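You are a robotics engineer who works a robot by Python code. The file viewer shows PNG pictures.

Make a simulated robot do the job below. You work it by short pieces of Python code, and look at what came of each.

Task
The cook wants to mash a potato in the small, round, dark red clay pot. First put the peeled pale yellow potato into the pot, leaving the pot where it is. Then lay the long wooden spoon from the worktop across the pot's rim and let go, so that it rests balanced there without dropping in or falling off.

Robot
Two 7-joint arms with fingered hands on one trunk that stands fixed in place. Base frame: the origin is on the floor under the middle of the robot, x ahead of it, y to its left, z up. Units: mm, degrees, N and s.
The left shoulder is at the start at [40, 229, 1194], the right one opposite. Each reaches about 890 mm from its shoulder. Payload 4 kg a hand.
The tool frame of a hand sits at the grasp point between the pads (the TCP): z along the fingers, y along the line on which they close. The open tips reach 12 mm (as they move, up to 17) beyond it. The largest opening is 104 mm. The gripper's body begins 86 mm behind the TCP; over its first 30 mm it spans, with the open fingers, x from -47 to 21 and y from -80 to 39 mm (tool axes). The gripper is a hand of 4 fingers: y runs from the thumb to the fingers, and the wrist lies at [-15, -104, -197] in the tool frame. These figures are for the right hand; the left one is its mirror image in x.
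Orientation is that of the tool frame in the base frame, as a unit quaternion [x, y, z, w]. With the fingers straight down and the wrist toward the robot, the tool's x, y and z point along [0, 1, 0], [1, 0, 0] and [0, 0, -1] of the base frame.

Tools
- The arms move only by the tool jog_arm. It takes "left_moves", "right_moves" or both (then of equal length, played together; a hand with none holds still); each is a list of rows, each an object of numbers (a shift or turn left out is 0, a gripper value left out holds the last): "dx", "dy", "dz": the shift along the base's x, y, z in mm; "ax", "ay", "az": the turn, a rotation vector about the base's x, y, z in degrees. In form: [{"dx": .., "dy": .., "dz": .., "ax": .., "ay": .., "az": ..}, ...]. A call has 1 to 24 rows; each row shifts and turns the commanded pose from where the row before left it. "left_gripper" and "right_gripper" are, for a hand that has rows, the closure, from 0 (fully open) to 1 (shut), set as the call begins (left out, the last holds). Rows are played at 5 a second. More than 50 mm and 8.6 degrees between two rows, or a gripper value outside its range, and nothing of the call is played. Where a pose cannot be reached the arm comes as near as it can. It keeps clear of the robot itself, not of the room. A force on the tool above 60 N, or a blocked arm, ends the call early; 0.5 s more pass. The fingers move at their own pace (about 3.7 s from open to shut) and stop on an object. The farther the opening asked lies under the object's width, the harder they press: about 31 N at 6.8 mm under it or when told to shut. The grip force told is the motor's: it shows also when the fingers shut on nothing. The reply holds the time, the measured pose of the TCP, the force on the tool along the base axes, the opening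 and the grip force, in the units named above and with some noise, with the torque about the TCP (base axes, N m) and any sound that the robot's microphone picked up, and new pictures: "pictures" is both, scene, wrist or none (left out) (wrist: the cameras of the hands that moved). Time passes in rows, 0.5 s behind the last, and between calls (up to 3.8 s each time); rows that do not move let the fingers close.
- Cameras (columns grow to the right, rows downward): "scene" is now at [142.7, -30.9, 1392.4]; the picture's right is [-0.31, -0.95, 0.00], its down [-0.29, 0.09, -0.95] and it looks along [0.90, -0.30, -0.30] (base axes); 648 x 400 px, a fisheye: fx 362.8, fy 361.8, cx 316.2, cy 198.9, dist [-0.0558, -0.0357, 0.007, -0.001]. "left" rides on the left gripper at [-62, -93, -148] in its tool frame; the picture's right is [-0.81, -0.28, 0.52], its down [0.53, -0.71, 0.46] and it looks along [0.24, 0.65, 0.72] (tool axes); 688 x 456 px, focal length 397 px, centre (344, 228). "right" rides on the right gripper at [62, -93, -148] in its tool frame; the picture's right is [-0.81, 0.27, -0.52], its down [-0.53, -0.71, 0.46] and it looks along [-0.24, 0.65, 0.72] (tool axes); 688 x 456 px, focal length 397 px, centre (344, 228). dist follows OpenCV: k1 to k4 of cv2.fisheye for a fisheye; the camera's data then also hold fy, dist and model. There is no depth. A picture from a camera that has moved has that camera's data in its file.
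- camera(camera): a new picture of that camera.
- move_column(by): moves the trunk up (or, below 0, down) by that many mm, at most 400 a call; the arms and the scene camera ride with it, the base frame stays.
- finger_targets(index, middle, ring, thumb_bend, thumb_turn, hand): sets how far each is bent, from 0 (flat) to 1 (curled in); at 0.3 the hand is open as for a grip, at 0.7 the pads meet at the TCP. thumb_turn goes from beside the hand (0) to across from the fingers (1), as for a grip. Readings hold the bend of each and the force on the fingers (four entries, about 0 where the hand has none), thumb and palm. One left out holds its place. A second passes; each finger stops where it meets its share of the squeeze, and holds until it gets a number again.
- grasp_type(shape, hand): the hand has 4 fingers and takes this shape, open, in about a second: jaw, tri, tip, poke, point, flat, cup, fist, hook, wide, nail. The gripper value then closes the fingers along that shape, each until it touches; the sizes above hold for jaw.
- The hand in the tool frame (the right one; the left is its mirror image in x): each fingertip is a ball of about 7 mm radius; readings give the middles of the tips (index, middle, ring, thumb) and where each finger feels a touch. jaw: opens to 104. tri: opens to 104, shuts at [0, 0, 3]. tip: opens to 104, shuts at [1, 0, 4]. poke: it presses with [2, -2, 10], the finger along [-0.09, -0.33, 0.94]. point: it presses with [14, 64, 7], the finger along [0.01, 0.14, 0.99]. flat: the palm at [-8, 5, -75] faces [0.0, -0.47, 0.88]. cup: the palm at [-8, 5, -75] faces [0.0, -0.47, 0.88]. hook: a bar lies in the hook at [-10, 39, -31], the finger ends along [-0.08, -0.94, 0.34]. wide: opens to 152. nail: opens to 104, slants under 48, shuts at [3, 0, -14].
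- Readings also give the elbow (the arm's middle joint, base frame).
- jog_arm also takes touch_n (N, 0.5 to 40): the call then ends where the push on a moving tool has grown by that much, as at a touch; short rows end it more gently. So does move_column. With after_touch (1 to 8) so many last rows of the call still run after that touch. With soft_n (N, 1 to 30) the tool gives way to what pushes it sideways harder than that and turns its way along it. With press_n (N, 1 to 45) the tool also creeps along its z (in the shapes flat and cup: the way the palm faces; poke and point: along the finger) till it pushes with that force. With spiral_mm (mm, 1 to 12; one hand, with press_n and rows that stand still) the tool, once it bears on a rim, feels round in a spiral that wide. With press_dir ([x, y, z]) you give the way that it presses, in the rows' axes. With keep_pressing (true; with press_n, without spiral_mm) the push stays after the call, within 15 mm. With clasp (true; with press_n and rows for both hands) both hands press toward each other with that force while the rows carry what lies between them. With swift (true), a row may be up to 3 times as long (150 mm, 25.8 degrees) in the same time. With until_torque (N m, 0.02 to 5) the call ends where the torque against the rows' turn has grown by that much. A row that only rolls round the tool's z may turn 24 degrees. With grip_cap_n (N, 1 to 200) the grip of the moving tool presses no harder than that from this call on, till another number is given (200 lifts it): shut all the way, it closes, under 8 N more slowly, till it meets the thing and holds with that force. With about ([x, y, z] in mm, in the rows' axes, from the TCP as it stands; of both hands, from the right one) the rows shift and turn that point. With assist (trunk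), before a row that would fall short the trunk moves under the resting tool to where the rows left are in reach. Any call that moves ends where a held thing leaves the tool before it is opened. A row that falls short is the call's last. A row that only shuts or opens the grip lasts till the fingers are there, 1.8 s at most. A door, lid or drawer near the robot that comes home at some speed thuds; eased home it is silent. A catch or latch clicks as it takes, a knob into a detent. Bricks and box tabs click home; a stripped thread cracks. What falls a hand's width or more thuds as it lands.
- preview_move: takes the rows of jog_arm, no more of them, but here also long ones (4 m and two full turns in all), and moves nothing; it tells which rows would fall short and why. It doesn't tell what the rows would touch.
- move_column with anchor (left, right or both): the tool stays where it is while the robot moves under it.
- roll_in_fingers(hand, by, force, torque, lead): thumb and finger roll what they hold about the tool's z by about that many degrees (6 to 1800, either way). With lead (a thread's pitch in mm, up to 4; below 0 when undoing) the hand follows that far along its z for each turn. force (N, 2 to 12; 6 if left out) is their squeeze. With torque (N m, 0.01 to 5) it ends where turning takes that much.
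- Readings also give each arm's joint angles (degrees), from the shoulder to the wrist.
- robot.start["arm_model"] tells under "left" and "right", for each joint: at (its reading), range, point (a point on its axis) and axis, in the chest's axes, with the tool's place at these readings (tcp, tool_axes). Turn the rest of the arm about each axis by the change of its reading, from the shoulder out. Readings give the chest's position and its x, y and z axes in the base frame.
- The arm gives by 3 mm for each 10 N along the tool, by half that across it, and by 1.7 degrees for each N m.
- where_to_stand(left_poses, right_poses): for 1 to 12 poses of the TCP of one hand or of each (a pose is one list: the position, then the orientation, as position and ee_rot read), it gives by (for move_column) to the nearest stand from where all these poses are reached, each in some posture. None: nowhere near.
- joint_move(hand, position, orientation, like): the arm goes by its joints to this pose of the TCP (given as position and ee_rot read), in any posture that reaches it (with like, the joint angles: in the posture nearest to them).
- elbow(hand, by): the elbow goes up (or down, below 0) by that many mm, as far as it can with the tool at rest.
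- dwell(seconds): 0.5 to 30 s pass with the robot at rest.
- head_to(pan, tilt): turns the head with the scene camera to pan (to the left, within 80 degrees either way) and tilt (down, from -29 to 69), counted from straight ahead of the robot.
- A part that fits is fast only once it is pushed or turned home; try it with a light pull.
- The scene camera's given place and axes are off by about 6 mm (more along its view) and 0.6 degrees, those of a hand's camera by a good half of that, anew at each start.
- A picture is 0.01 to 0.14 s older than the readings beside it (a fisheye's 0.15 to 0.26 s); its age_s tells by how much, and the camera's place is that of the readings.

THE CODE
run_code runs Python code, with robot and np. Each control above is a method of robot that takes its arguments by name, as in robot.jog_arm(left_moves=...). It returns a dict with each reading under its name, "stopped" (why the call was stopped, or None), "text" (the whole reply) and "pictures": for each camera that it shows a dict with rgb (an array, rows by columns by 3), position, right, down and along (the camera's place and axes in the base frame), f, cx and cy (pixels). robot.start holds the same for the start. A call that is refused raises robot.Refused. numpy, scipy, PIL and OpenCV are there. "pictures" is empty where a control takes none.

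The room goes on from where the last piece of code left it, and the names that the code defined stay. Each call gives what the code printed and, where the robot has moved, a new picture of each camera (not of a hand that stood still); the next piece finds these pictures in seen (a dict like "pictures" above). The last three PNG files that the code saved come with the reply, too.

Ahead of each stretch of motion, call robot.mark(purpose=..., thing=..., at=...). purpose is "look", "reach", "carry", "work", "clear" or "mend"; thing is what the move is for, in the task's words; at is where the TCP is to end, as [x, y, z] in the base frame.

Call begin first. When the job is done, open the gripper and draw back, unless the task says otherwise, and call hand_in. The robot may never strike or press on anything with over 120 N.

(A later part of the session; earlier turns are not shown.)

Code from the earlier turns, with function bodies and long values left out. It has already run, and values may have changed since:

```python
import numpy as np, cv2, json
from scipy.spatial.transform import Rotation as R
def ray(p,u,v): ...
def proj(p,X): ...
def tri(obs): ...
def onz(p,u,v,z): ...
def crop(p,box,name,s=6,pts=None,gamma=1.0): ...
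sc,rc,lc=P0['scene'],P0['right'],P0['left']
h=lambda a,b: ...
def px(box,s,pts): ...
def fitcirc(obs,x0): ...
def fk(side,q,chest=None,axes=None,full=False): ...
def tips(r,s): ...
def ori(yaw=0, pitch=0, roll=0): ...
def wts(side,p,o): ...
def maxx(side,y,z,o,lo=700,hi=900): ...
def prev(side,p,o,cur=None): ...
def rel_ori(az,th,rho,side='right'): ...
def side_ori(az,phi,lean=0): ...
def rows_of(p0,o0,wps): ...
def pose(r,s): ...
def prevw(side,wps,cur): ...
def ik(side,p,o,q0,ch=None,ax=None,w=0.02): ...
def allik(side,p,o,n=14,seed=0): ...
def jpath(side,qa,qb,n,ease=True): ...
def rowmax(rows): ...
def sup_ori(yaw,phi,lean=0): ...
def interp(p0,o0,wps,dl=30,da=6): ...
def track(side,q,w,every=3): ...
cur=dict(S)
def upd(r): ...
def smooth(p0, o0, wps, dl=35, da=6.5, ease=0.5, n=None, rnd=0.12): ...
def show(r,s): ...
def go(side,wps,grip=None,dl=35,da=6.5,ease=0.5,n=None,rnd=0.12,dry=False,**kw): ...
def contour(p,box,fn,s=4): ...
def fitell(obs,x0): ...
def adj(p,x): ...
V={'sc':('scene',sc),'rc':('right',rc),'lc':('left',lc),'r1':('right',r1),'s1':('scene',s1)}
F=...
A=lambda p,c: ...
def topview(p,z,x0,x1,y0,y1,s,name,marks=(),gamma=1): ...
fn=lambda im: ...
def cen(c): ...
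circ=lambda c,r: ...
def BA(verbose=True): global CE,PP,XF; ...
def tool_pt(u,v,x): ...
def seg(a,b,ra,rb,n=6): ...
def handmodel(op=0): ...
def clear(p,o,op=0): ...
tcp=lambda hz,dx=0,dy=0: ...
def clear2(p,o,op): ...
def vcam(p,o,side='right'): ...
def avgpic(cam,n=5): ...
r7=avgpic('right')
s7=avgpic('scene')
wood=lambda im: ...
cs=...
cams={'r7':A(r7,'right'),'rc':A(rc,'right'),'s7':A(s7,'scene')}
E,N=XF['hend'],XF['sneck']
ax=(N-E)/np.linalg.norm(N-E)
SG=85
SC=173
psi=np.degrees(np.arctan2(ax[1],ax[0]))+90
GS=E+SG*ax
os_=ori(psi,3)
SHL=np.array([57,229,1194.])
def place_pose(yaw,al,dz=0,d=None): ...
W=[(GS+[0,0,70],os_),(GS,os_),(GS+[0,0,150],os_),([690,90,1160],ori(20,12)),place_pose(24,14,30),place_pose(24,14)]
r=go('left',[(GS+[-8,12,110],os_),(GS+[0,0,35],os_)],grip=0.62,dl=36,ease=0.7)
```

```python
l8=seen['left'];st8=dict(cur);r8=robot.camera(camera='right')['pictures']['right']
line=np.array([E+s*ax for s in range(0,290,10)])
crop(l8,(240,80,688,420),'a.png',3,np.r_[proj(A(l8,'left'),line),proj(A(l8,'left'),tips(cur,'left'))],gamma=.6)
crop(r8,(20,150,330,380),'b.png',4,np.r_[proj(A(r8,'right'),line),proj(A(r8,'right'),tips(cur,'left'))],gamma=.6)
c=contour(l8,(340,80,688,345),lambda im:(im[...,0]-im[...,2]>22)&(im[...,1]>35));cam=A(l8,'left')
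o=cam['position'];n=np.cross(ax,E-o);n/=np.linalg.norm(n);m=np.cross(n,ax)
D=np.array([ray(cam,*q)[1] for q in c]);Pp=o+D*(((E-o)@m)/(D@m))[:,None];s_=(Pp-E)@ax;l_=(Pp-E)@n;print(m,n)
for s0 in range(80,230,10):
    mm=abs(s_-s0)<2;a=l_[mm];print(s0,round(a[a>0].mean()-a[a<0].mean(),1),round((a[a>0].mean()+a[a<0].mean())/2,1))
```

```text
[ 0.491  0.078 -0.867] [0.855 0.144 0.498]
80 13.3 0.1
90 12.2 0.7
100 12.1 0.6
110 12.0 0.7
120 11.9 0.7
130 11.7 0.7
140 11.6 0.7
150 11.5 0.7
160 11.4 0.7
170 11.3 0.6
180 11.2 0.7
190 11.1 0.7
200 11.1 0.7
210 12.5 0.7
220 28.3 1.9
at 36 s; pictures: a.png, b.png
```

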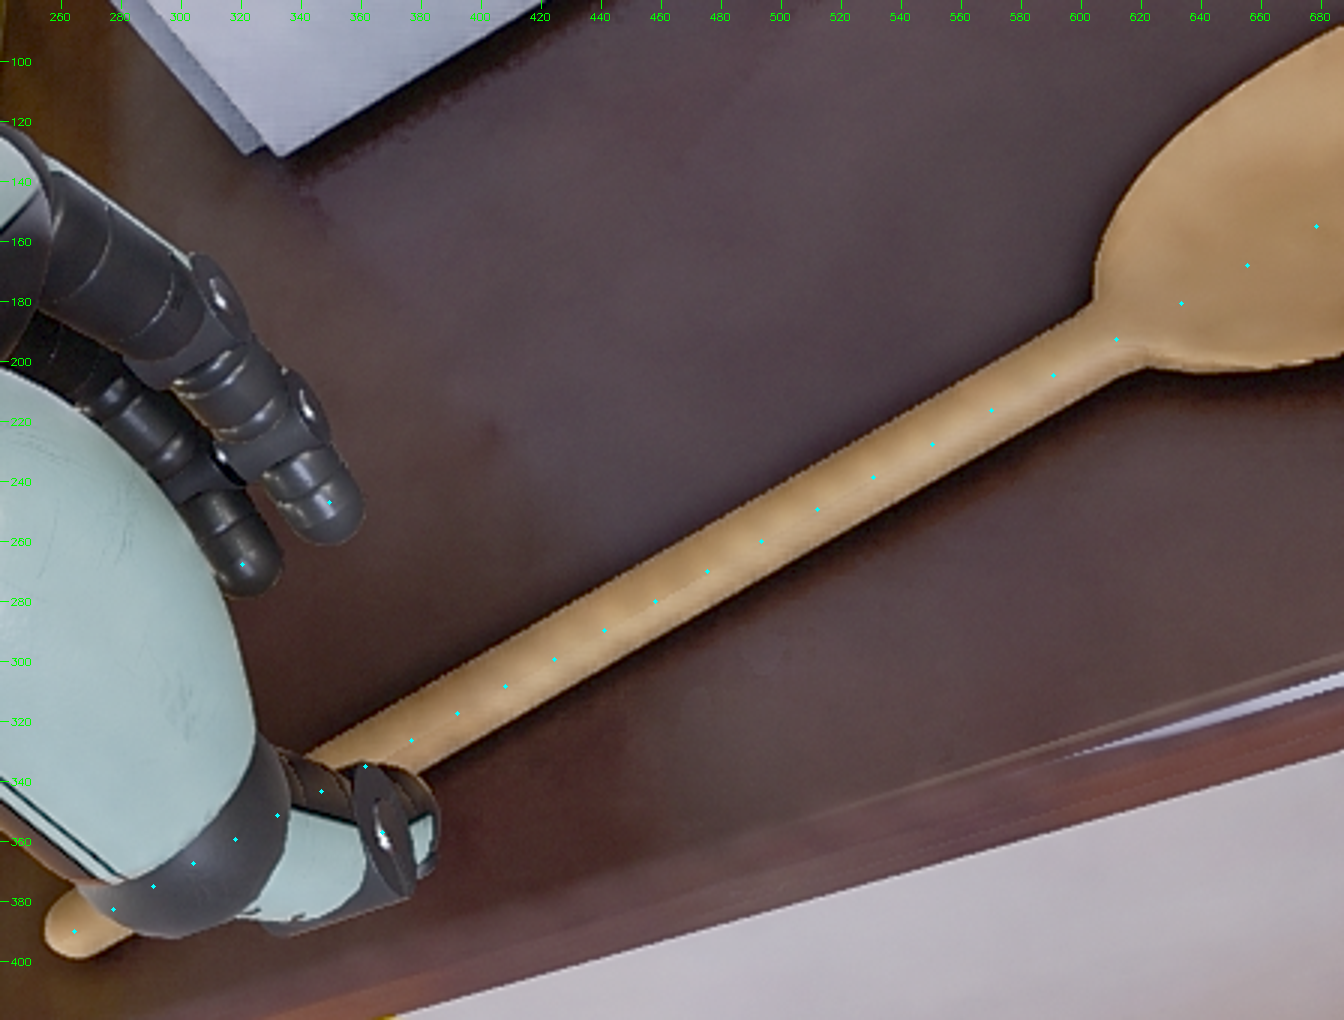

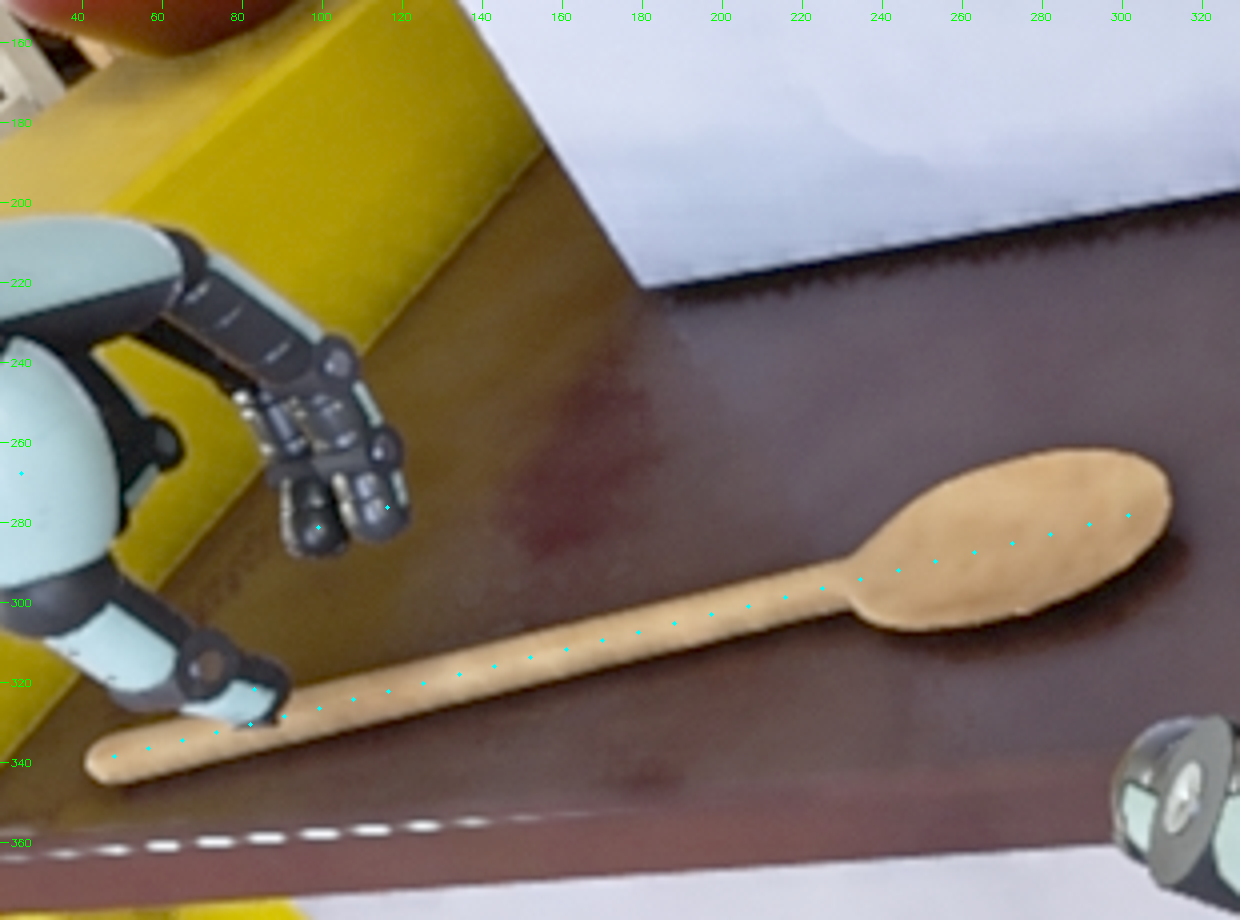

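```python
GS=E+SG*ax+[0.5,0,0];GS[2]=928.5
os_=ori(psi,2.5)
p,o=pose(cur,'left')
zs=[964,959,954,949,944,940,937,935,933.5,932,930.5,929,928]
w=[(np.r_[p[:2]+(GS[:2]-p[:2])*min(1,(i+1)/5),z],os_) for i,z in enumerate(zs)]
r=upd(robot.jog_arm(left_moves=rows_of(p,o,w),left_gripper=0.70,touch_n=2,grip_cap_n=14));show(r,'left');print(GS,tips(cur,'left'))
```

```text
stopped stopped in row 11 (left hand): the force on the tool changed by as much as was asked; the commanded pose now lies on the row's line, as far along as the tool got t 38.5
  position [570.0, -139.0, 934.1]
  ee_rot [0.645, 0.764, 0.018, 0.013]
  force [0.1, -0.3, -0.8]
  ft_torque [0.0, -0.02, 0.01]
  width 31.3
  gripper_force 0.1
  bend [0.59, 0.58, 0.95, 0.58, 1.0]
  finger forces [0.1, 0.0, 0.0, 0.0, 0.0, 0.0]
  fingertips [[-9.1, 21.6, 3.9], [8.8, 23.2, 4.3], [25.3, -7.6, -56.7], [-0.5, -23.5, 3.2]]
  joint angles [82.9, -5.3, -91.9, 78.3, 43.1, -90.3, 94.4]
 chest [15.6, 0.7, 1194.4]
 * left joints allow a turn about the tool's z of: [130.0, -40.0]
 * stopped in row 11 (left hand): the force on the tool changed by as much as was asked; the commanded pose now lies on the row's line, as far along as the tool got
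[ 568.746 -139.233  928.5  ] [[ 592.968 -144.312  931.129]
 [ 591.558 -126.393  930.861]
 [ 555.827 -115.94   990.493]
 [ 547.077 -143.394  929.861]]
at 38 s; pictures: scene, left
```

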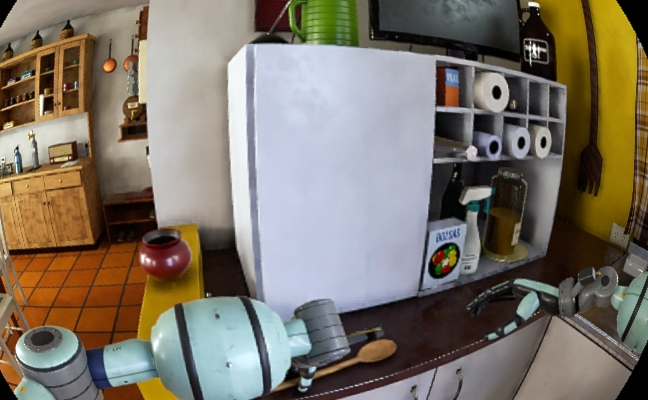

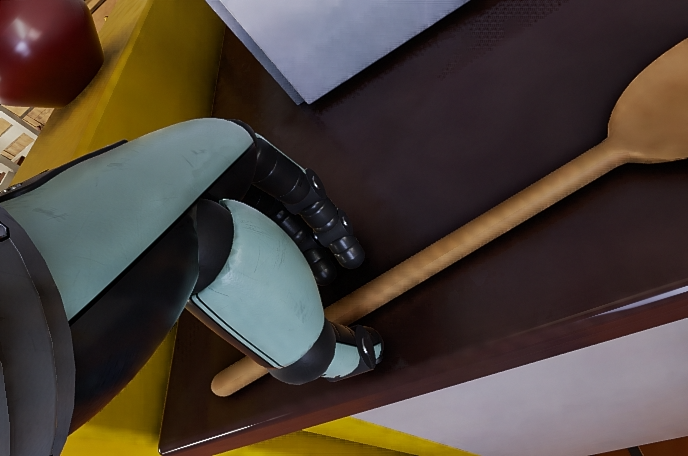

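```python
os_=ori(psi,0)
p,o=pose(cur,'left')
w=interp(p,o,[(p+[-1,0,0],os_)],dl=1,da=1.3)
rows=rows_of(p,o,w)+[{'dz':0.0}]*2
r=upd(robot.jog_arm(left_moves=rows,press_n=3));show(r,'left');print(tips(cur,'left'))
r9=robot.camera(camera='right')['pictures']['right']
crop(r9,(30,250,190,380),'b.png',7,proj(A(r9,'right'),tips(cur,'left')),gamma=.6)
```

```text
stopped None t 39.5
  position [569.1, -137.9, 931.6]
  ee_rot [0.648, 0.762, 0.0, 0.001]
  force [0.5, 0.2, 2.0]
  ft_torque [0.0, 0.01, -0.01]
  width 31.6
  gripper_force 0.1
  bend [0.59, 0.58, 0.95, 0.58, 1.0]
  finger forces [0.0, 0.3, 0.0, 0.0, 1.7, 0.0]
  fingertips [[-9.1, 21.6, 3.9], [8.8, 23.2, 4.3], [25.3, -7.6, -56.7], [-0.2, -23.8, 3.0]]
  joint angles [82.5, -5.0, -90.8, 77.2, 44.9, -89.6, 92.5]
 chest [15.4, 0.6, 1194.4]
 * left_mean force: [0.2, -0.27, 2.14]
 * left_touch: [-, [12.5, 20.8, 11.4], -, [-4.6, -25.6, 11.8]]
 * right_mean force: [0.16, 0.09, 0.18]
 * left joints allow a turn about the tool's z of: [130.0, -40.0]
[[ 591.887 -143.417  927.742]
 [ 590.591 -125.493  927.317]
 [ 557.448 -114.076  988.252]
 [ 545.646 -141.925  928.569]]
at 39 s; pictures: scene, b.png
```

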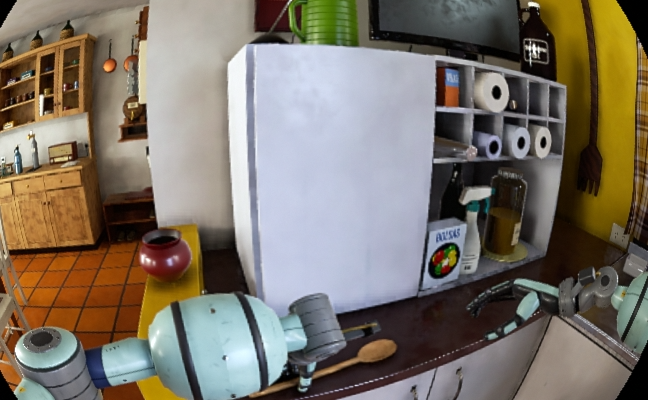

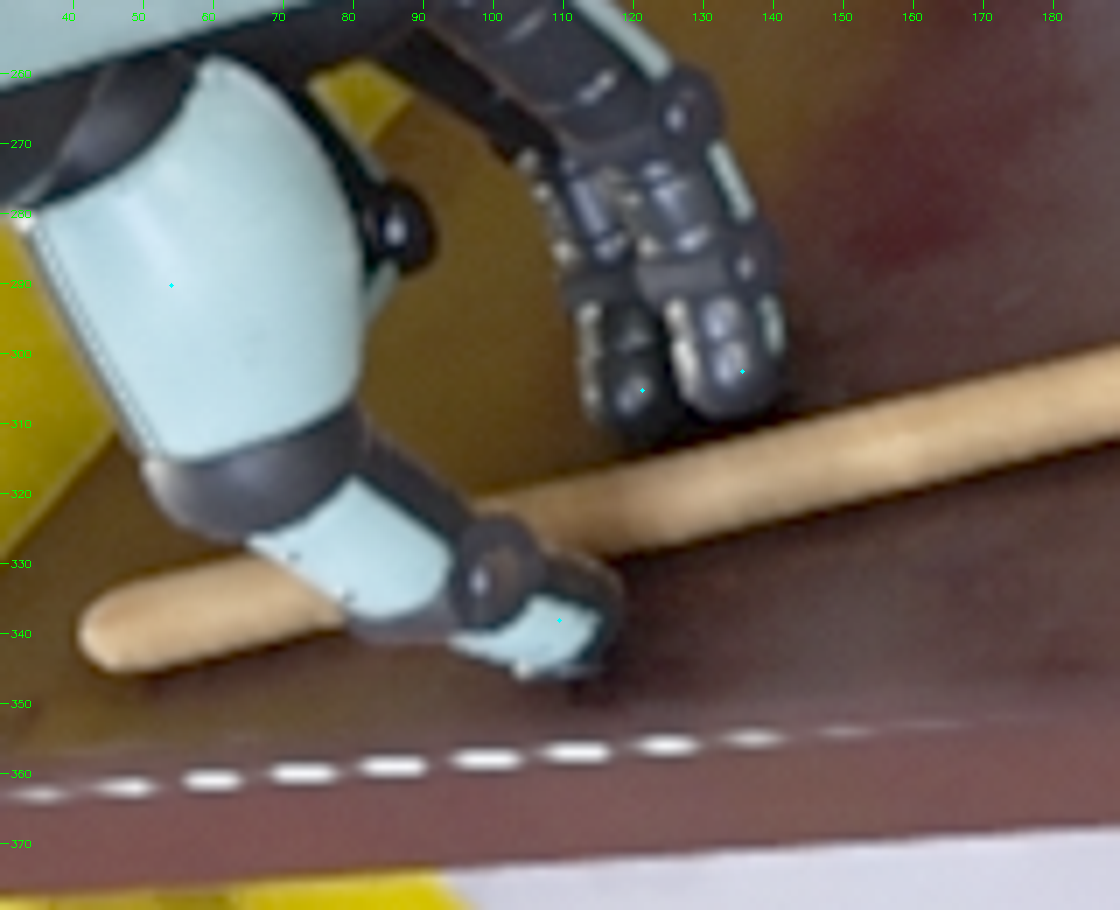

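```python
r=upd(robot.jog_arm(left_moves=[{'dz':0.0}]*6,left_gripper=1.0,press_n=2,grip_cap_n=12));show(r,'left');print(tips(cur,'left'))
r9=robot.camera(camera='right')['pictures']['right']
crop(r9,(30,240,330,380),'b.png',4,proj(A(r9,'right'),tips(cur,'left')),gamma=.6)
```

```text
stopped None t 42.5
  position [568.7, -138.0, 932.0]
  ee_rot [0.648, 0.762, 0.0, 0.0]
  force [1.5, 0.2, 1.9]
  ft_torque [0.04, 0.01, 0.0]
  width 5.7
  gripper_force 11.8
  bend [0.69, 0.69, 1.0, 0.66, 1.0]
  finger forces [5.8, 7.0, 0.1, 0.0, 11.4, 0.0]
  fingertips [[-9.0, 9.1, 4.0], [8.6, 8.3, 3.8], [24.9, -5.0, -64.5], [-0.1, -13.2, 3.1]]
  joint angles [82.5, -5.1, -90.7, 77.2, 45.0, -89.6, 92.4]
 chest [15.4, 0.8, 1194.4]
 * left_mean force: [0.09, 0.25, 1.82]
 * left_touch: [[-8.9, 4.1, 4.2], [8.4, 4.7, 4.9], -, [0.2, -7.6, 5.3]]
 * right_mean force: [-0.29, -0.08, -0.12]
 * left joints allow a turn about the tool's z of: [130.0, -40.0]
[[ 579.128 -145.421  928.   ]
 [ 575.511 -128.178  928.2  ]
 [ 559.765 -114.227  996.5  ]
 [ 555.688 -140.219  928.9  ]]
at 42 s; pictures: scene, left, b.png
```

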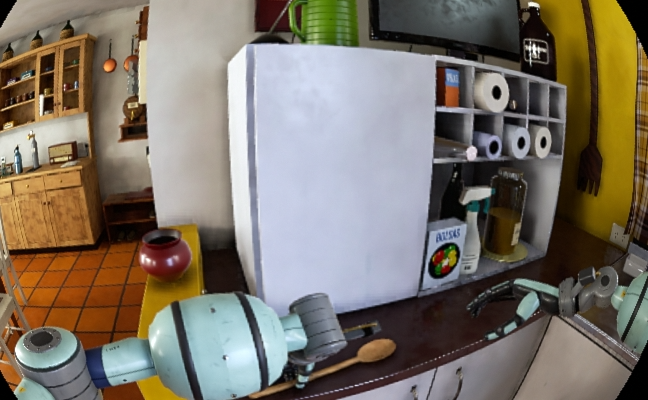

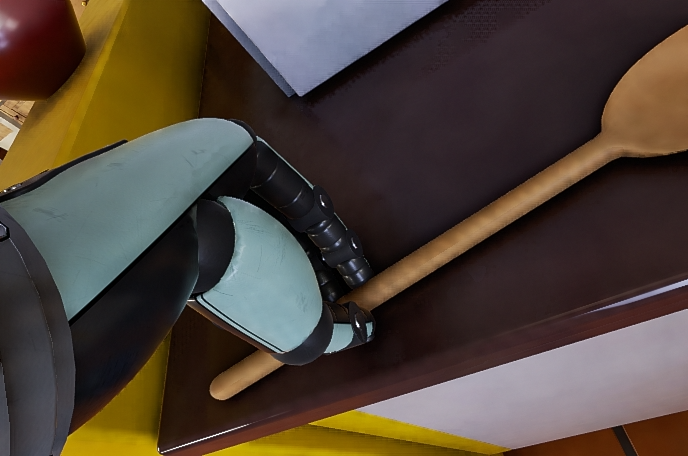

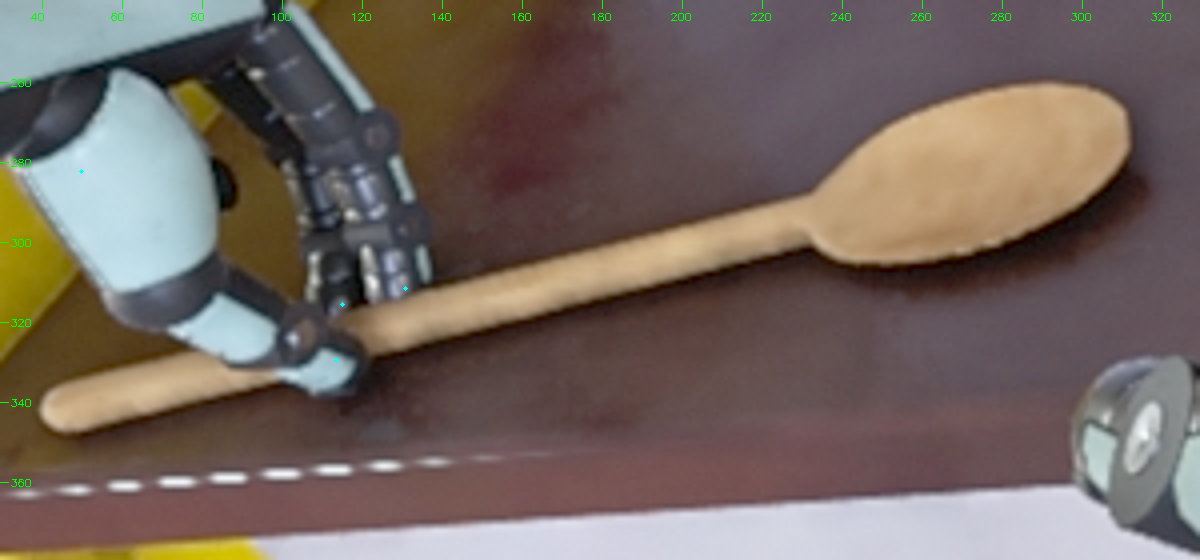

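```python
l9=seen['left'];st9=dict(cur)
robot.mark(purpose='carry',thing='long wooden spoon',at=[float(x) for x in place_pose(24,14)[0]])
r=upd(robot.jog_arm(left_moves=[{'dz':z} for z in (3.,6.,8.,8.,8.)]));show(r,'left')
r10=robot.camera(camera='right')['pictures']['right']
crop(r10,(0,200,330,380),'b.png',4,gamma=.6)
```

```text
stopped stopped in row 5 (left hand): the held thing left the tool; the commanded pose is now the measured one t 43.7
  position [570.5, -138.3, 963.9]
  ee_rot [0.648, 0.762, 0.0, 0.0]
  force [0.0, -1.1, 0.0]
  ft_torque [-0.02, 0.01, 0.01]
  width 0.0
  gripper_force 0.9
  bend [0.7, 0.71, 0.97, 0.71, 1.0]
  finger forces [0.1, 0.0, 0.1, 0.0, 0.0, 0.1]
  fingertips [[-8.5, 6.1, 4.7], [8.9, 3.9, 3.1], [24.7, -7.3, -58.0], [-0.3, -5.6, 2.4]]
  joint angles [84.9, -4.8, -88.1, 78.3, 46.7, -92.2, 91.0]
 chest [15.5, 0.6, 1194.4]
 * left joints allow a turn about the tool's z of: [130.0, -40.0]
 * stopped in row 5 (left hand): the held thing left the tool; the commanded pose is now the measured one
at 44 s; pictures: scene, left, b.png
```

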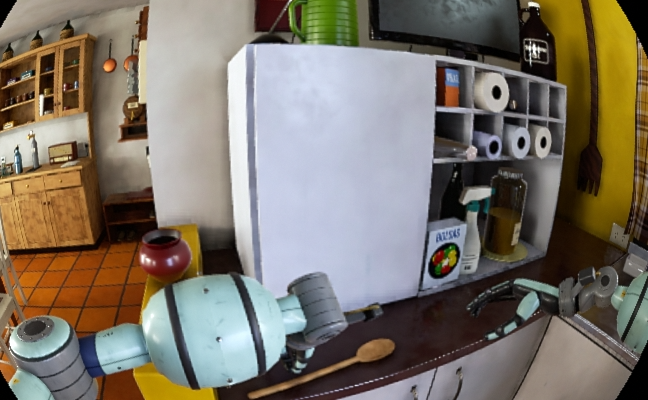

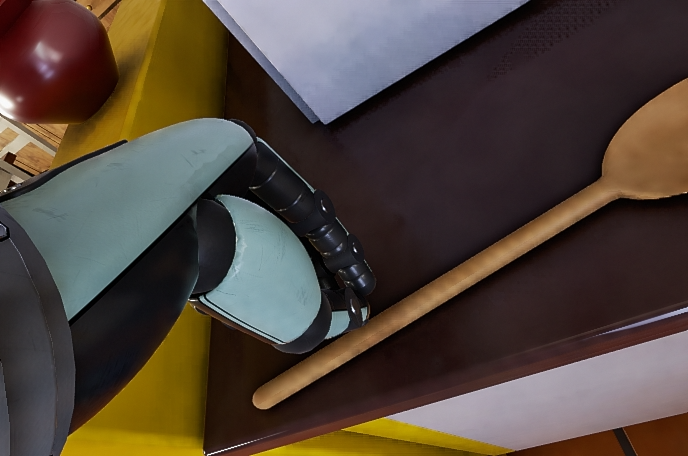

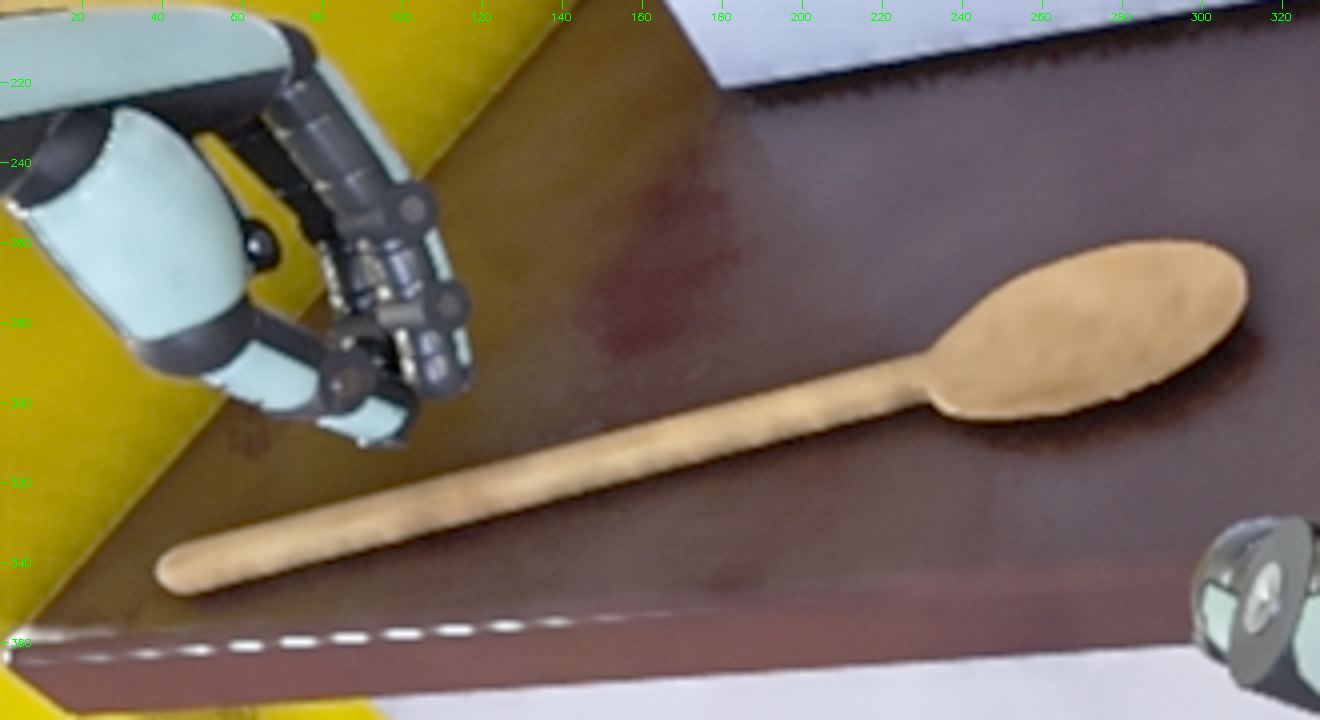

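```python
l10=seen['left']
def axis_fit(views,E0,ax0,ss):
    # lateral offsets of the handle's middle from a guessed axis, per view
    out=[]
    for cam,c in views:
        o=cam['position'];n=np.cross(ax0,E0-o);n/=np.linalg.norm(n);m=np.cross(n,ax0)
        D=np.array([ray(cam,*q)[1] for q in c]);Pp=o+D*(((E0-o)@m)/(D@m))[:,None];s_=(Pp-E0)@ax0;l_=(Pp-E0)@n
        row=[]
        for s0 in ss:
            a=l_[abs(s_-s0)<2]
            if len(a)>3: mid=(a.max()+a.min())/2;row.append((s0,round(float(a[a>mid].mean()-a[a<mid].mean()),1),round(float(a[a>mid].mean()+a[a<mid].mean())/2,1)))
        print('n',n,'s',round(s_.min(),1),round(s_.max(),1),row)
c=contour(l10,(240,70,688,420),lambda im:(im[...,0]-im[...,2]>22)&(im[...,1]>35)&(im[...,2]>8))
axis_fit([(A(l10,'left'),c)],E,ax,range(10,225,20))
robot.mark(purpose='mend',thing='long wooden spoon',at=[float(x) for x in E+160*ax])
r=upd(robot.grasp_type(shape='nail',hand='left'));show(r,'left')
```

```text
n [0.881 0.148 0.449] s -9.0 258.4 [(10, 12.8, -1.6), (30, 12.7, -1.2), (50, 12.6, -0.8), (70, 11.8, -0.6), (90, 12.2, 0.2), (110, 12.0, 0.7), (130, 11.6, 1.1), (150, 11.4, 1.6), (170, 11.2, 2.0), (190, 11.0, 2.4), (210, 16.4, 3.5)]
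stopped None t 44.6
  position [570.4, -137.9, 964.1]
  ee_rot [0.647, 0.762, -0.001, 0.0]
  force [0.4, 0.2, -0.2]
  ft_torque [0.02, 0.02, 0.0]
  width 93.7
  gripper_force 0.1
  bend [0.33, 0.93, 0.95, 0.35, 0.98]
  finger forces [0.0, 0.1, 0.0, 0.0, 0.0, 0.1]
  fingertips [[-1.4, 52.7, 4.1], [8.5, -3.1, -46.2], [25.1, -8.2, -55.4], [-0.9, -56.8, 1.3]]
  joint angles [84.9, -4.7, -88.0, 78.3, 46.8, -92.3, 91.0]
 chest [15.5, 0.6, 1194.4]
at 45 s; pictures: scene, left
```

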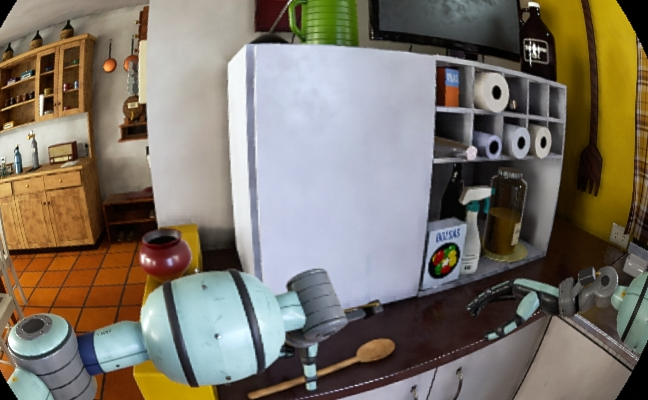

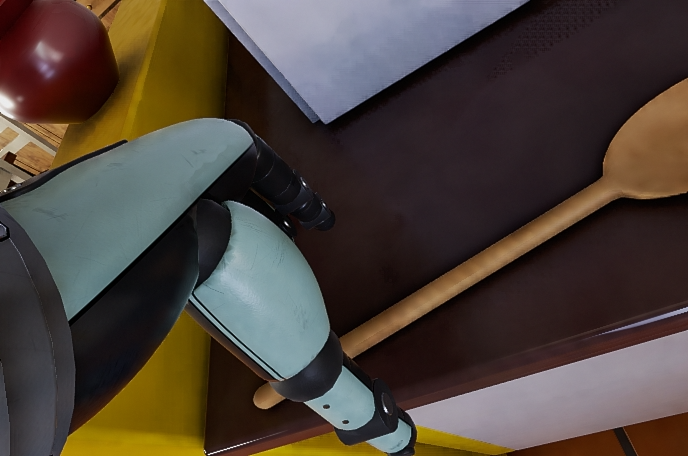

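```python
fw=np.array([np.cos(np.radians(psi)),np.sin(np.radians(psi)),0])
E2=E-2.0*fw-1.5*ax;psi2=psi+1.43;ax2=R.from_euler('z',1.43,degrees=True).apply(ax)
SG=163;GS=E2+SG*ax2;os_=ori(psi2,0)
robot.mark(purpose='mend',thing='long wooden spoon',at=[float(x) for x in GS])
p,o=pose(cur,'left')
r=go('left',[(np.r_[GS[:2],948],os_)],grip=0.77,n=11,ease=0.5)
r11=avgpic('right',3)
crop(r11,(60,150,330,360),'b.png',4,proj(A(r11,'right'),tips(cur,'left')),gamma=.55)
```

```text
11 rows [ 9.   0.2 79.1  1.5]
stopped None t 47.8
  position [582.2, -215.4, 949.5]
  ee_rot [0.638, 0.77, 0.002, -0.001]
  force [-0.5, 0.2, -0.1]
  ft_torque [-0.03, 0.01, -0.01]
  width 23.5
  gripper_force 0.1
  bend [0.71, 0.93, 0.95, 0.5, 1.0]
  finger forces [0.0, 0.0, 0.0, 0.1, 0.0, 0.0]
  fingertips [[-2.6, 19.0, -12.8], [9.4, -2.7, -46.0], [24.8, -6.5, -55.2], [-2.1, -20.2, -15.0]]
  joint angles [83.2, -21.1, -88.1, 53.5, 44.6, -86.9, 86.4]
 chest [15.4, 0.4, 1194.4]
 * left joints allow a turn about the tool's z of: [100.0, 0.0]
at 48 s; pictures: scene, left, b.png
```

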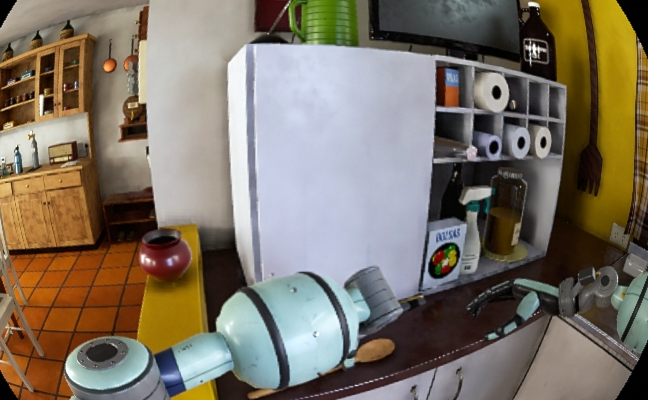

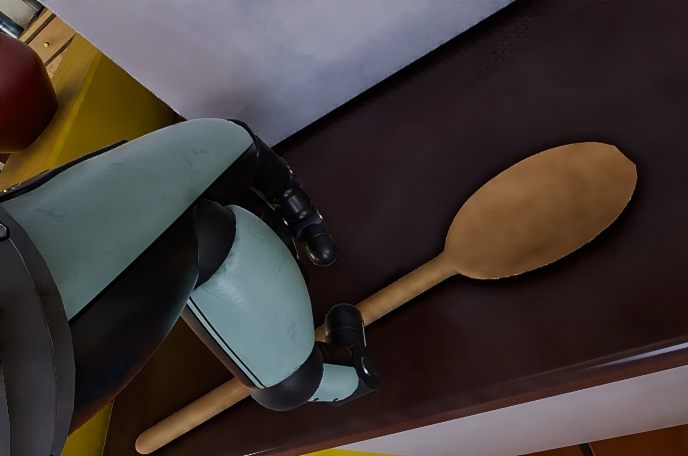

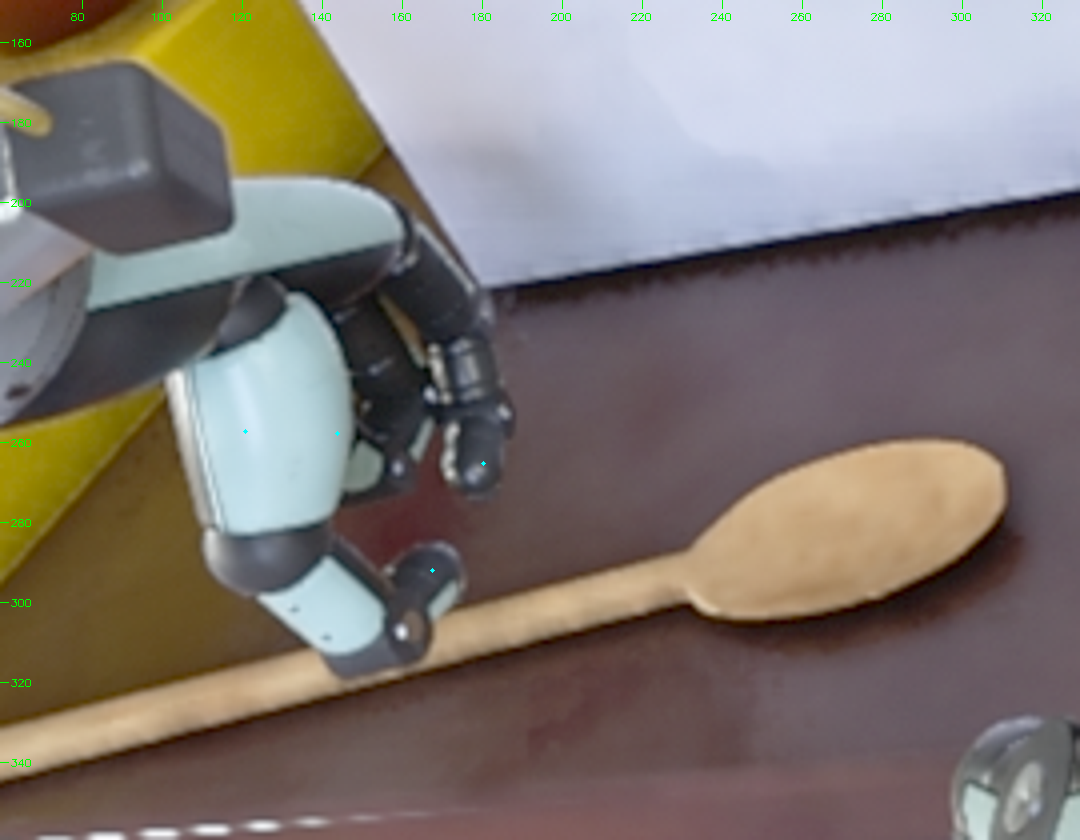

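```python
l11=seen['left'];p,o=pose(cur,'left')
crop(l11,(240,150,420,420),'a.png',4,proj(A(l11,'left'),tips(cur,'left')),gamma=.4)
X,e=tri([(A(l11,'left'),370,371),(A(r11,'right'),161.5,307)]);print('IP cap',o.inv().apply(X-p),e)
X,e=tri([(A(l11,'left'),284,374),(A(r11,'right'),126.5,286)]);print('MCP',o.inv().apply(X-p),e)
X,e=tri([(A(l11,'left'),344,322),(A(r11,'right'),168,292.5)]);print('tip',o.inv().apply(X-p),e)
c=contour(l11,(330,130,650,340),lambda im:(im[...,0]-im[...,2]>20)&(im[...,1]>32))
axis_fit([(A(l11,'left'),c)],E2,ax2,range(170,300,10))
c=contour(r11,(170,250,325,330),wood)
axis_fit([(A(r11,'right'),c)],E2,ax2,range(170,300,10))
```

```text
IP cap [ -8.512 -45.723 -21.343] [0.6, 0.6]
MCP [  4.65  -46.466 -52.118] [0.5, 0.5]
tip [ -2.281 -20.228 -14.474] [0.1, 0.1]
n [0.852 0.166 0.497] s 157.9 296.9 [(170, 11.3, -0.9), (180, 11.2, -0.9), (190, 11.2, -0.9), (200, 11.1, -0.9), (210, 12.2, -0.9), (220, 28.8, -1.0), (230, 38.4, -0.6), (240, 43.3, -0.5), (250, 45.5, -0.7), (260, 45.5, -0.8), (270, 42.8, -0.9), (280, 37.2, -1.3), (290, 25.9, -1.4)]
n [0.636 0.125 0.761] s 139.4 291.8 [(170, 11.0, -0.4), (180, 11.1, -0.4), (190, 11.3, -0.5), (200, 10.8, -0.2), (210, 16.3, -2.2), (220, 25.7, -1.3), (230, 31.8, 0.1), (240, 35.0, 0.8), (250, 35.7, 1.3), (260, 35.0, 1.8), (270, 31.6, 2.3), (280, 25.5, 2.8), (290, 8.2, 3.3)]
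at 48 s; pictures: a.png
```

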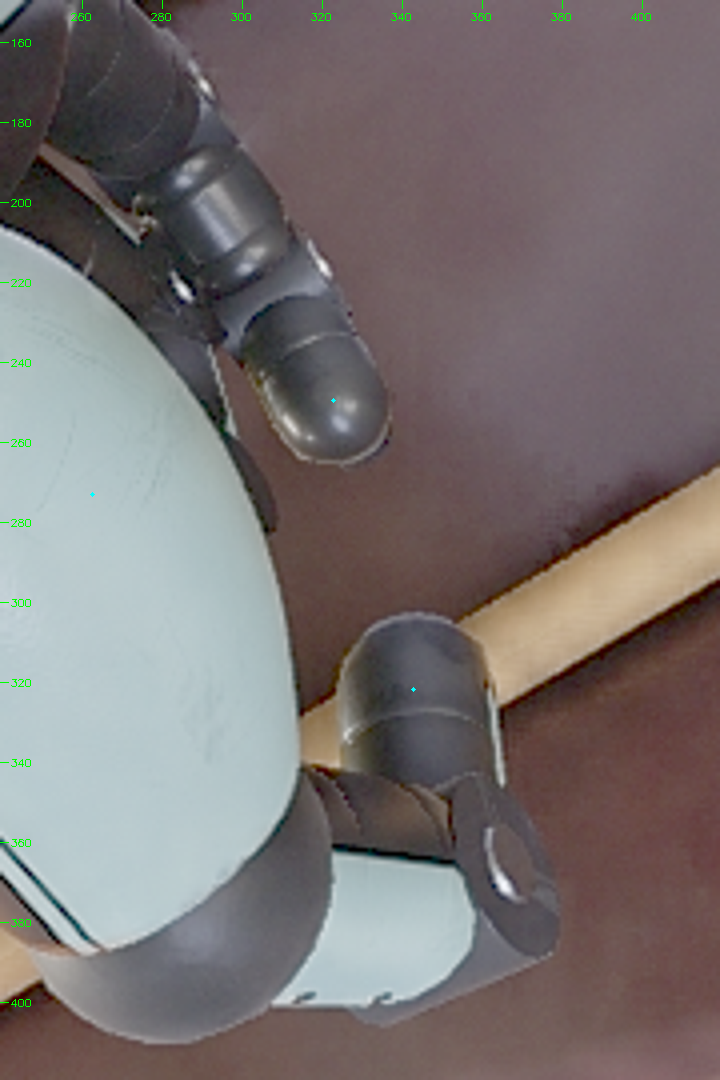

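```python
E2=E2-0.7*fw
SG=117;GS=E2+SG*ax2;T=GS-os_.apply([-2.3,-0.6,0])
robot.mark(purpose='mend',thing='long wooden spoon',at=[float(T[0]),float(T[1]),914.])
r=go('left',[(np.r_[T[:2],934],os_),(np.r_[T[:2],919],os_)],dl=10,ease=0.6,grip_cap_n=5)
print(tips(cur,'left'),GS)
p,o=pose(cur,'left')
if not r['stopped']:
    rows=rows_of(p,o,[(np.r_[T[:2],p[2]-1.5],os_)])+[{'dz':0.0}]*4
    r=upd(robot.jog_arm(left_moves=rows,press_n=3));show(r,'left');print(tips(cur,'left'))
```

```text
9 rows [ 9.6  0.1 64.2  0.3]
stopped None t 49.9
  position [574.1, -165.3, 918.5]
  ee_rot [0.638, 0.77, 0.001, 0.0]
  force [-0.1, 0.2, -0.8]
  ft_torque [0.01, 0.03, 0.0]
  width 23.2
  gripper_force 0.0
  bend [0.71, 0.93, 0.95, 0.5, 1.0]
  finger forces [0.0, 0.0, 0.0, 0.0, 0.0, 0.1]
  fingertips [[-3.6, 18.7, -12.6], [9.4, -2.7, -46.0], [24.8, -6.5, -55.2], [-2.1, -20.2, -15.0]]
  joint angles [80.8, -10.9, -90.9, 68.7, 43.4, -88.4, 92.0]
 chest [16.7, 0.1, 1193.1]
 * left joints allow a turn about the tool's z of: [120.0, -20.0]
[[ 593.127 -165.381  931.124]
 [ 569.641 -156.636  964.508]
 [ 563.033 -142.225  973.722]
 [ 554.623 -171.141  933.466]] [ 573.462 -169.247  926.469]
stopped None t 51.1
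  position [574.3, -167.2, 912.8]
  ee_rot [0.634, 0.773, -0.003, 0.003]
  force [0.0, 1.4, 1.7]
  ft_torque [0.01, -0.03, 0.0]
  width 23.4
  gripper_force 0.1
  bend [0.71, 0.93, 0.95, 0.5, 1.0]
  finger forces [2.3, 0.0, 0.1, 0.0, 0.2, 0.0]
  fingertips [[-2.4, 18.3, -14.4], [9.4, -2.7, -46.0], [24.8, -6.5, -55.2], [-1.9, -18.7, -14.7]]
  joint angles [80.2, -11.1, -90.9, 68.3, 43.0, -88.0, 92.7]
 chest [16.4, 0.4, 1193.1]
 * left_mean force: [0.03, 0.47, 0.77]
 * left_touch: [[-5.8, 14.9, -6.4], -, -, -]
 * right_mean force: [-0.27, 0.18, 0.29]
 * left joints allow a turn about the tool's z of: [120.0, -20.0]
[[ 592.704 -165.851  927.204]
 [ 569.775 -158.122  958.721]
 [ 563.027 -143.686  967.794]
 [ 556.321 -172.598  927.531]]
at 51 s; pictures: scene, left
```

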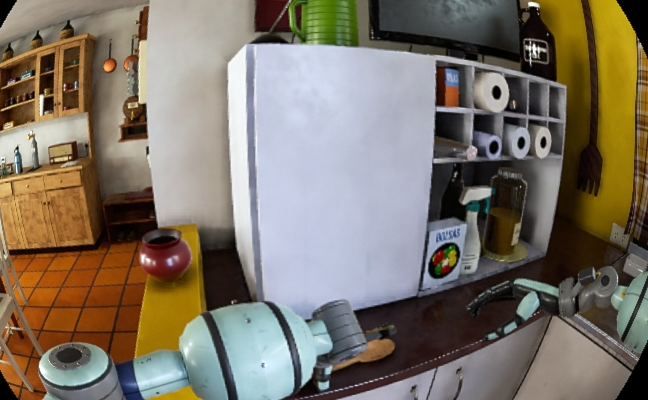

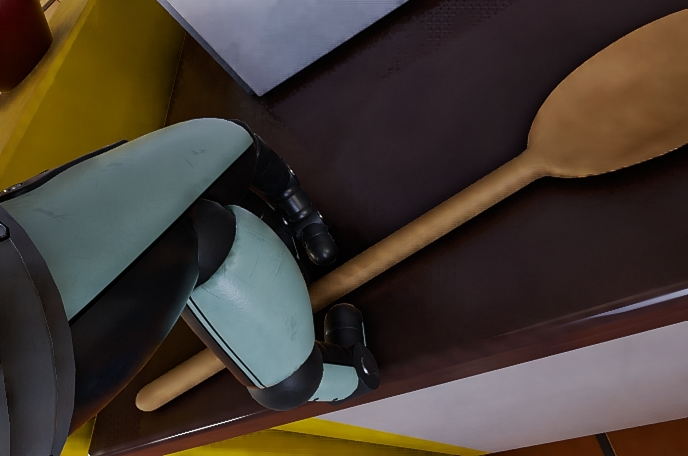

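```python
r=upd(robot.jog_arm(left_moves=[{'dz':0.0}]*4,left_gripper=1.0,press_n=3,grip_cap_n=5));show(r,'left');print(tips(cur,'left'))
r12=robot.camera(camera='right')['pictures']['right'];l12=robot.camera(camera='left')['pictures']['left'];st12=dict(cur)
crop(r12,(30,240,330,380),'b.png',4,proj(A(r12,'right'),tips(cur,'left')),gamma=.6)
crop(l12,(240,190,440,420),'a.png',4,proj(A(l12,'left'),tips(cur,'left')),gamma=.45)
```

```text
stopped None t 53.3
  position [573.6, -167.0, 913.3]
  ee_rot [0.634, 0.773, -0.003, 0.003]
  force [1.1, -0.1, 4.2]
  ft_torque [-0.04, -0.02, 0.0]
  width 9.3
  gripper_force 5.3
  bend [0.75, 0.99, 1.0, 0.5, 1.0]
  finger forces [7.4, 0.0, 0.0, 0.0, 3.4, 0.1]
  fingertips [[-3.9, 10.3, -15.3], [9.7, -3.6, -56.3], [24.5, -6.2, -62.7], [-2.5, -13.3, -16.5]]
  joint angles [80.1, -11.0, -91.0, 68.3, 42.9, -87.9, 92.7]
 chest [16.4, 0.2, 1193.1]
 * left_mean force: [0.95, 0.61, 2.75]
 * left_touch: [[-6.1, 9.9, -11.4], -, -, [-3.1, -6.4, -16.2]]
 * right_mean force: [0.06, -0.01, -0.01]
 * left joints allow a turn about the tool's z of: [120.0, -20.0]
[[ 584.451 -168.68   928.624]
 [ 568.125 -157.717  969.519]
 [ 562.674 -143.658  975.796]
 [ 561.033 -171.915  929.832]]
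at 53 s; pictures: scene, left, b.png, a.png
```

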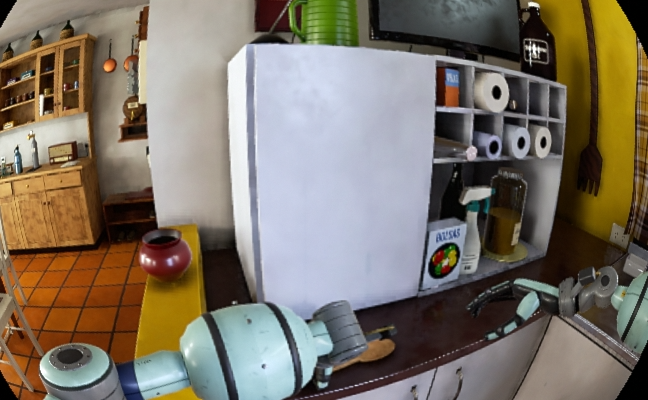

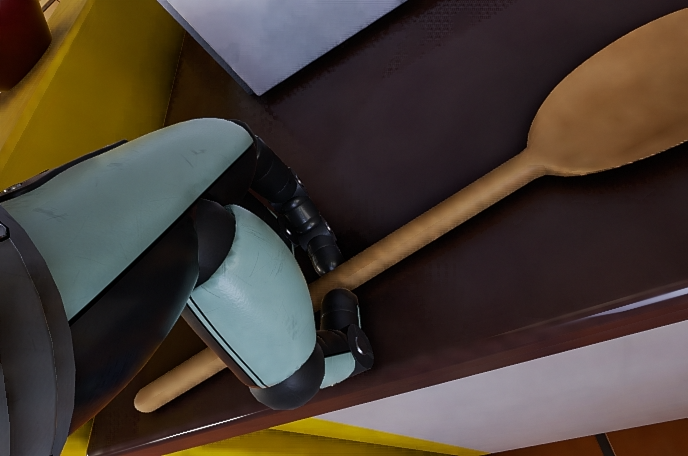

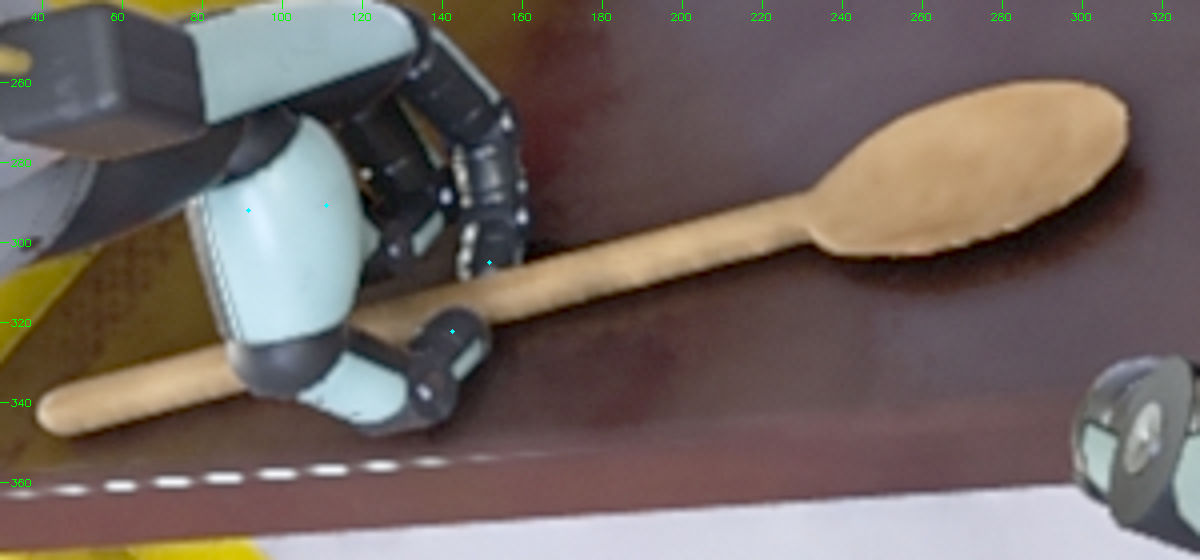

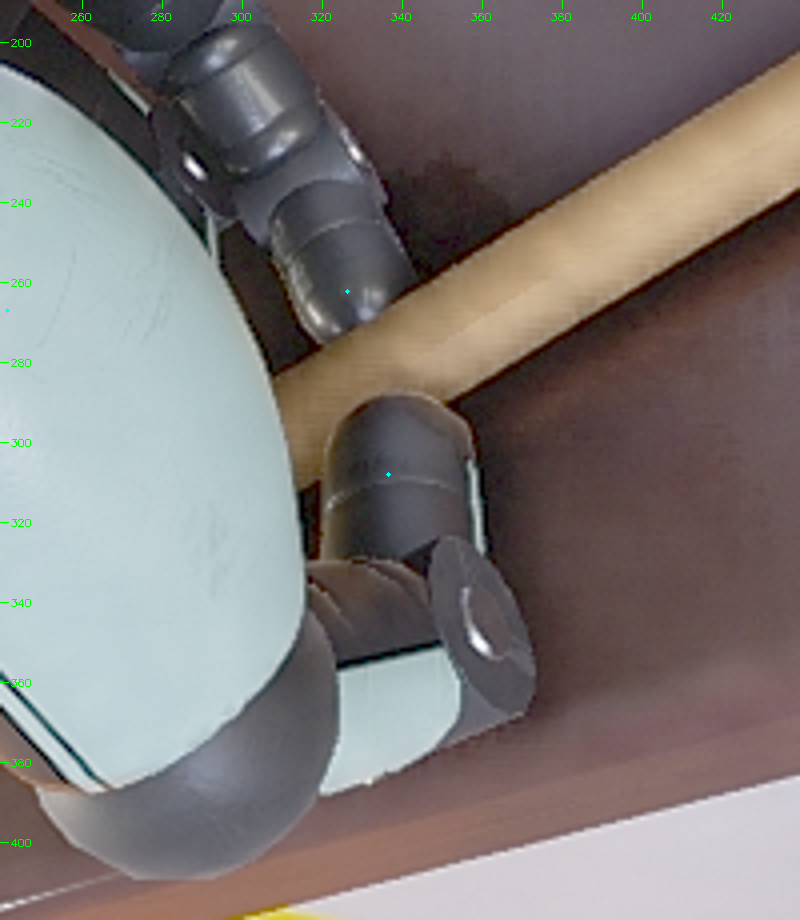

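```python
robot.mark(purpose='carry',thing='long wooden spoon',at=[840.,130.,1100.])
r=upd(robot.jog_arm(left_moves=[{'dz':z} for z in (3.,5.,5.)]));show(r,'left');print(tips(cur,'left'))
r13=robot.camera(camera='right')['pictures']['right'];l13=robot.camera(camera='left')['pictures']['left']
crop(r13,(30,240,330,380),'b.png',4,proj(A(r13,'right'),tips(cur,'left')),gamma=.6)
crop(l13,(240,190,440,420),'a.png',4,proj(A(l13,'left'),tips(cur,'left')),gamma=.45)
```

```text
stopped None t 54.3
  position [573.0, -167.7, 925.3]
  ee_rot [0.635, 0.773, -0.003, 0.001]
  force [0.5, -0.5, -0.2]
  ft_torque [-0.01, 0.03, -0.02]
  width 8.4
  gripper_force 4.7
  bend [0.75, 1.0, 1.0, 0.5, 1.0]
  finger forces [3.1, 0.0, 0.1, 0.0, 3.1, 0.1]
  fingertips [[-3.6, 10.1, -13.5], [8.6, -3.6, -56.9], [25.5, -5.2, -63.2], [-2.5, -13.3, -16.5]]
  joint angles [81.0, -10.9, -90.0, 68.9, 43.5, -89.1, 92.1]
 chest [16.8, 0.0, 1193.1]
 * left_touch: [[-4.3, 4.8, -13.4], -, -, [-3.0, -5.9, -16.1]]
 * left joints allow a turn about the tool's z of: [120.0, -20.0]
[[ 583.637 -169.191  938.785]
 [ 567.927 -159.627  982.165]
 [ 563.091 -143.322  988.38 ]
 [ 560.476 -172.637  941.858]]
at 54 s; pictures: scene, left, b.png, a.png
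```

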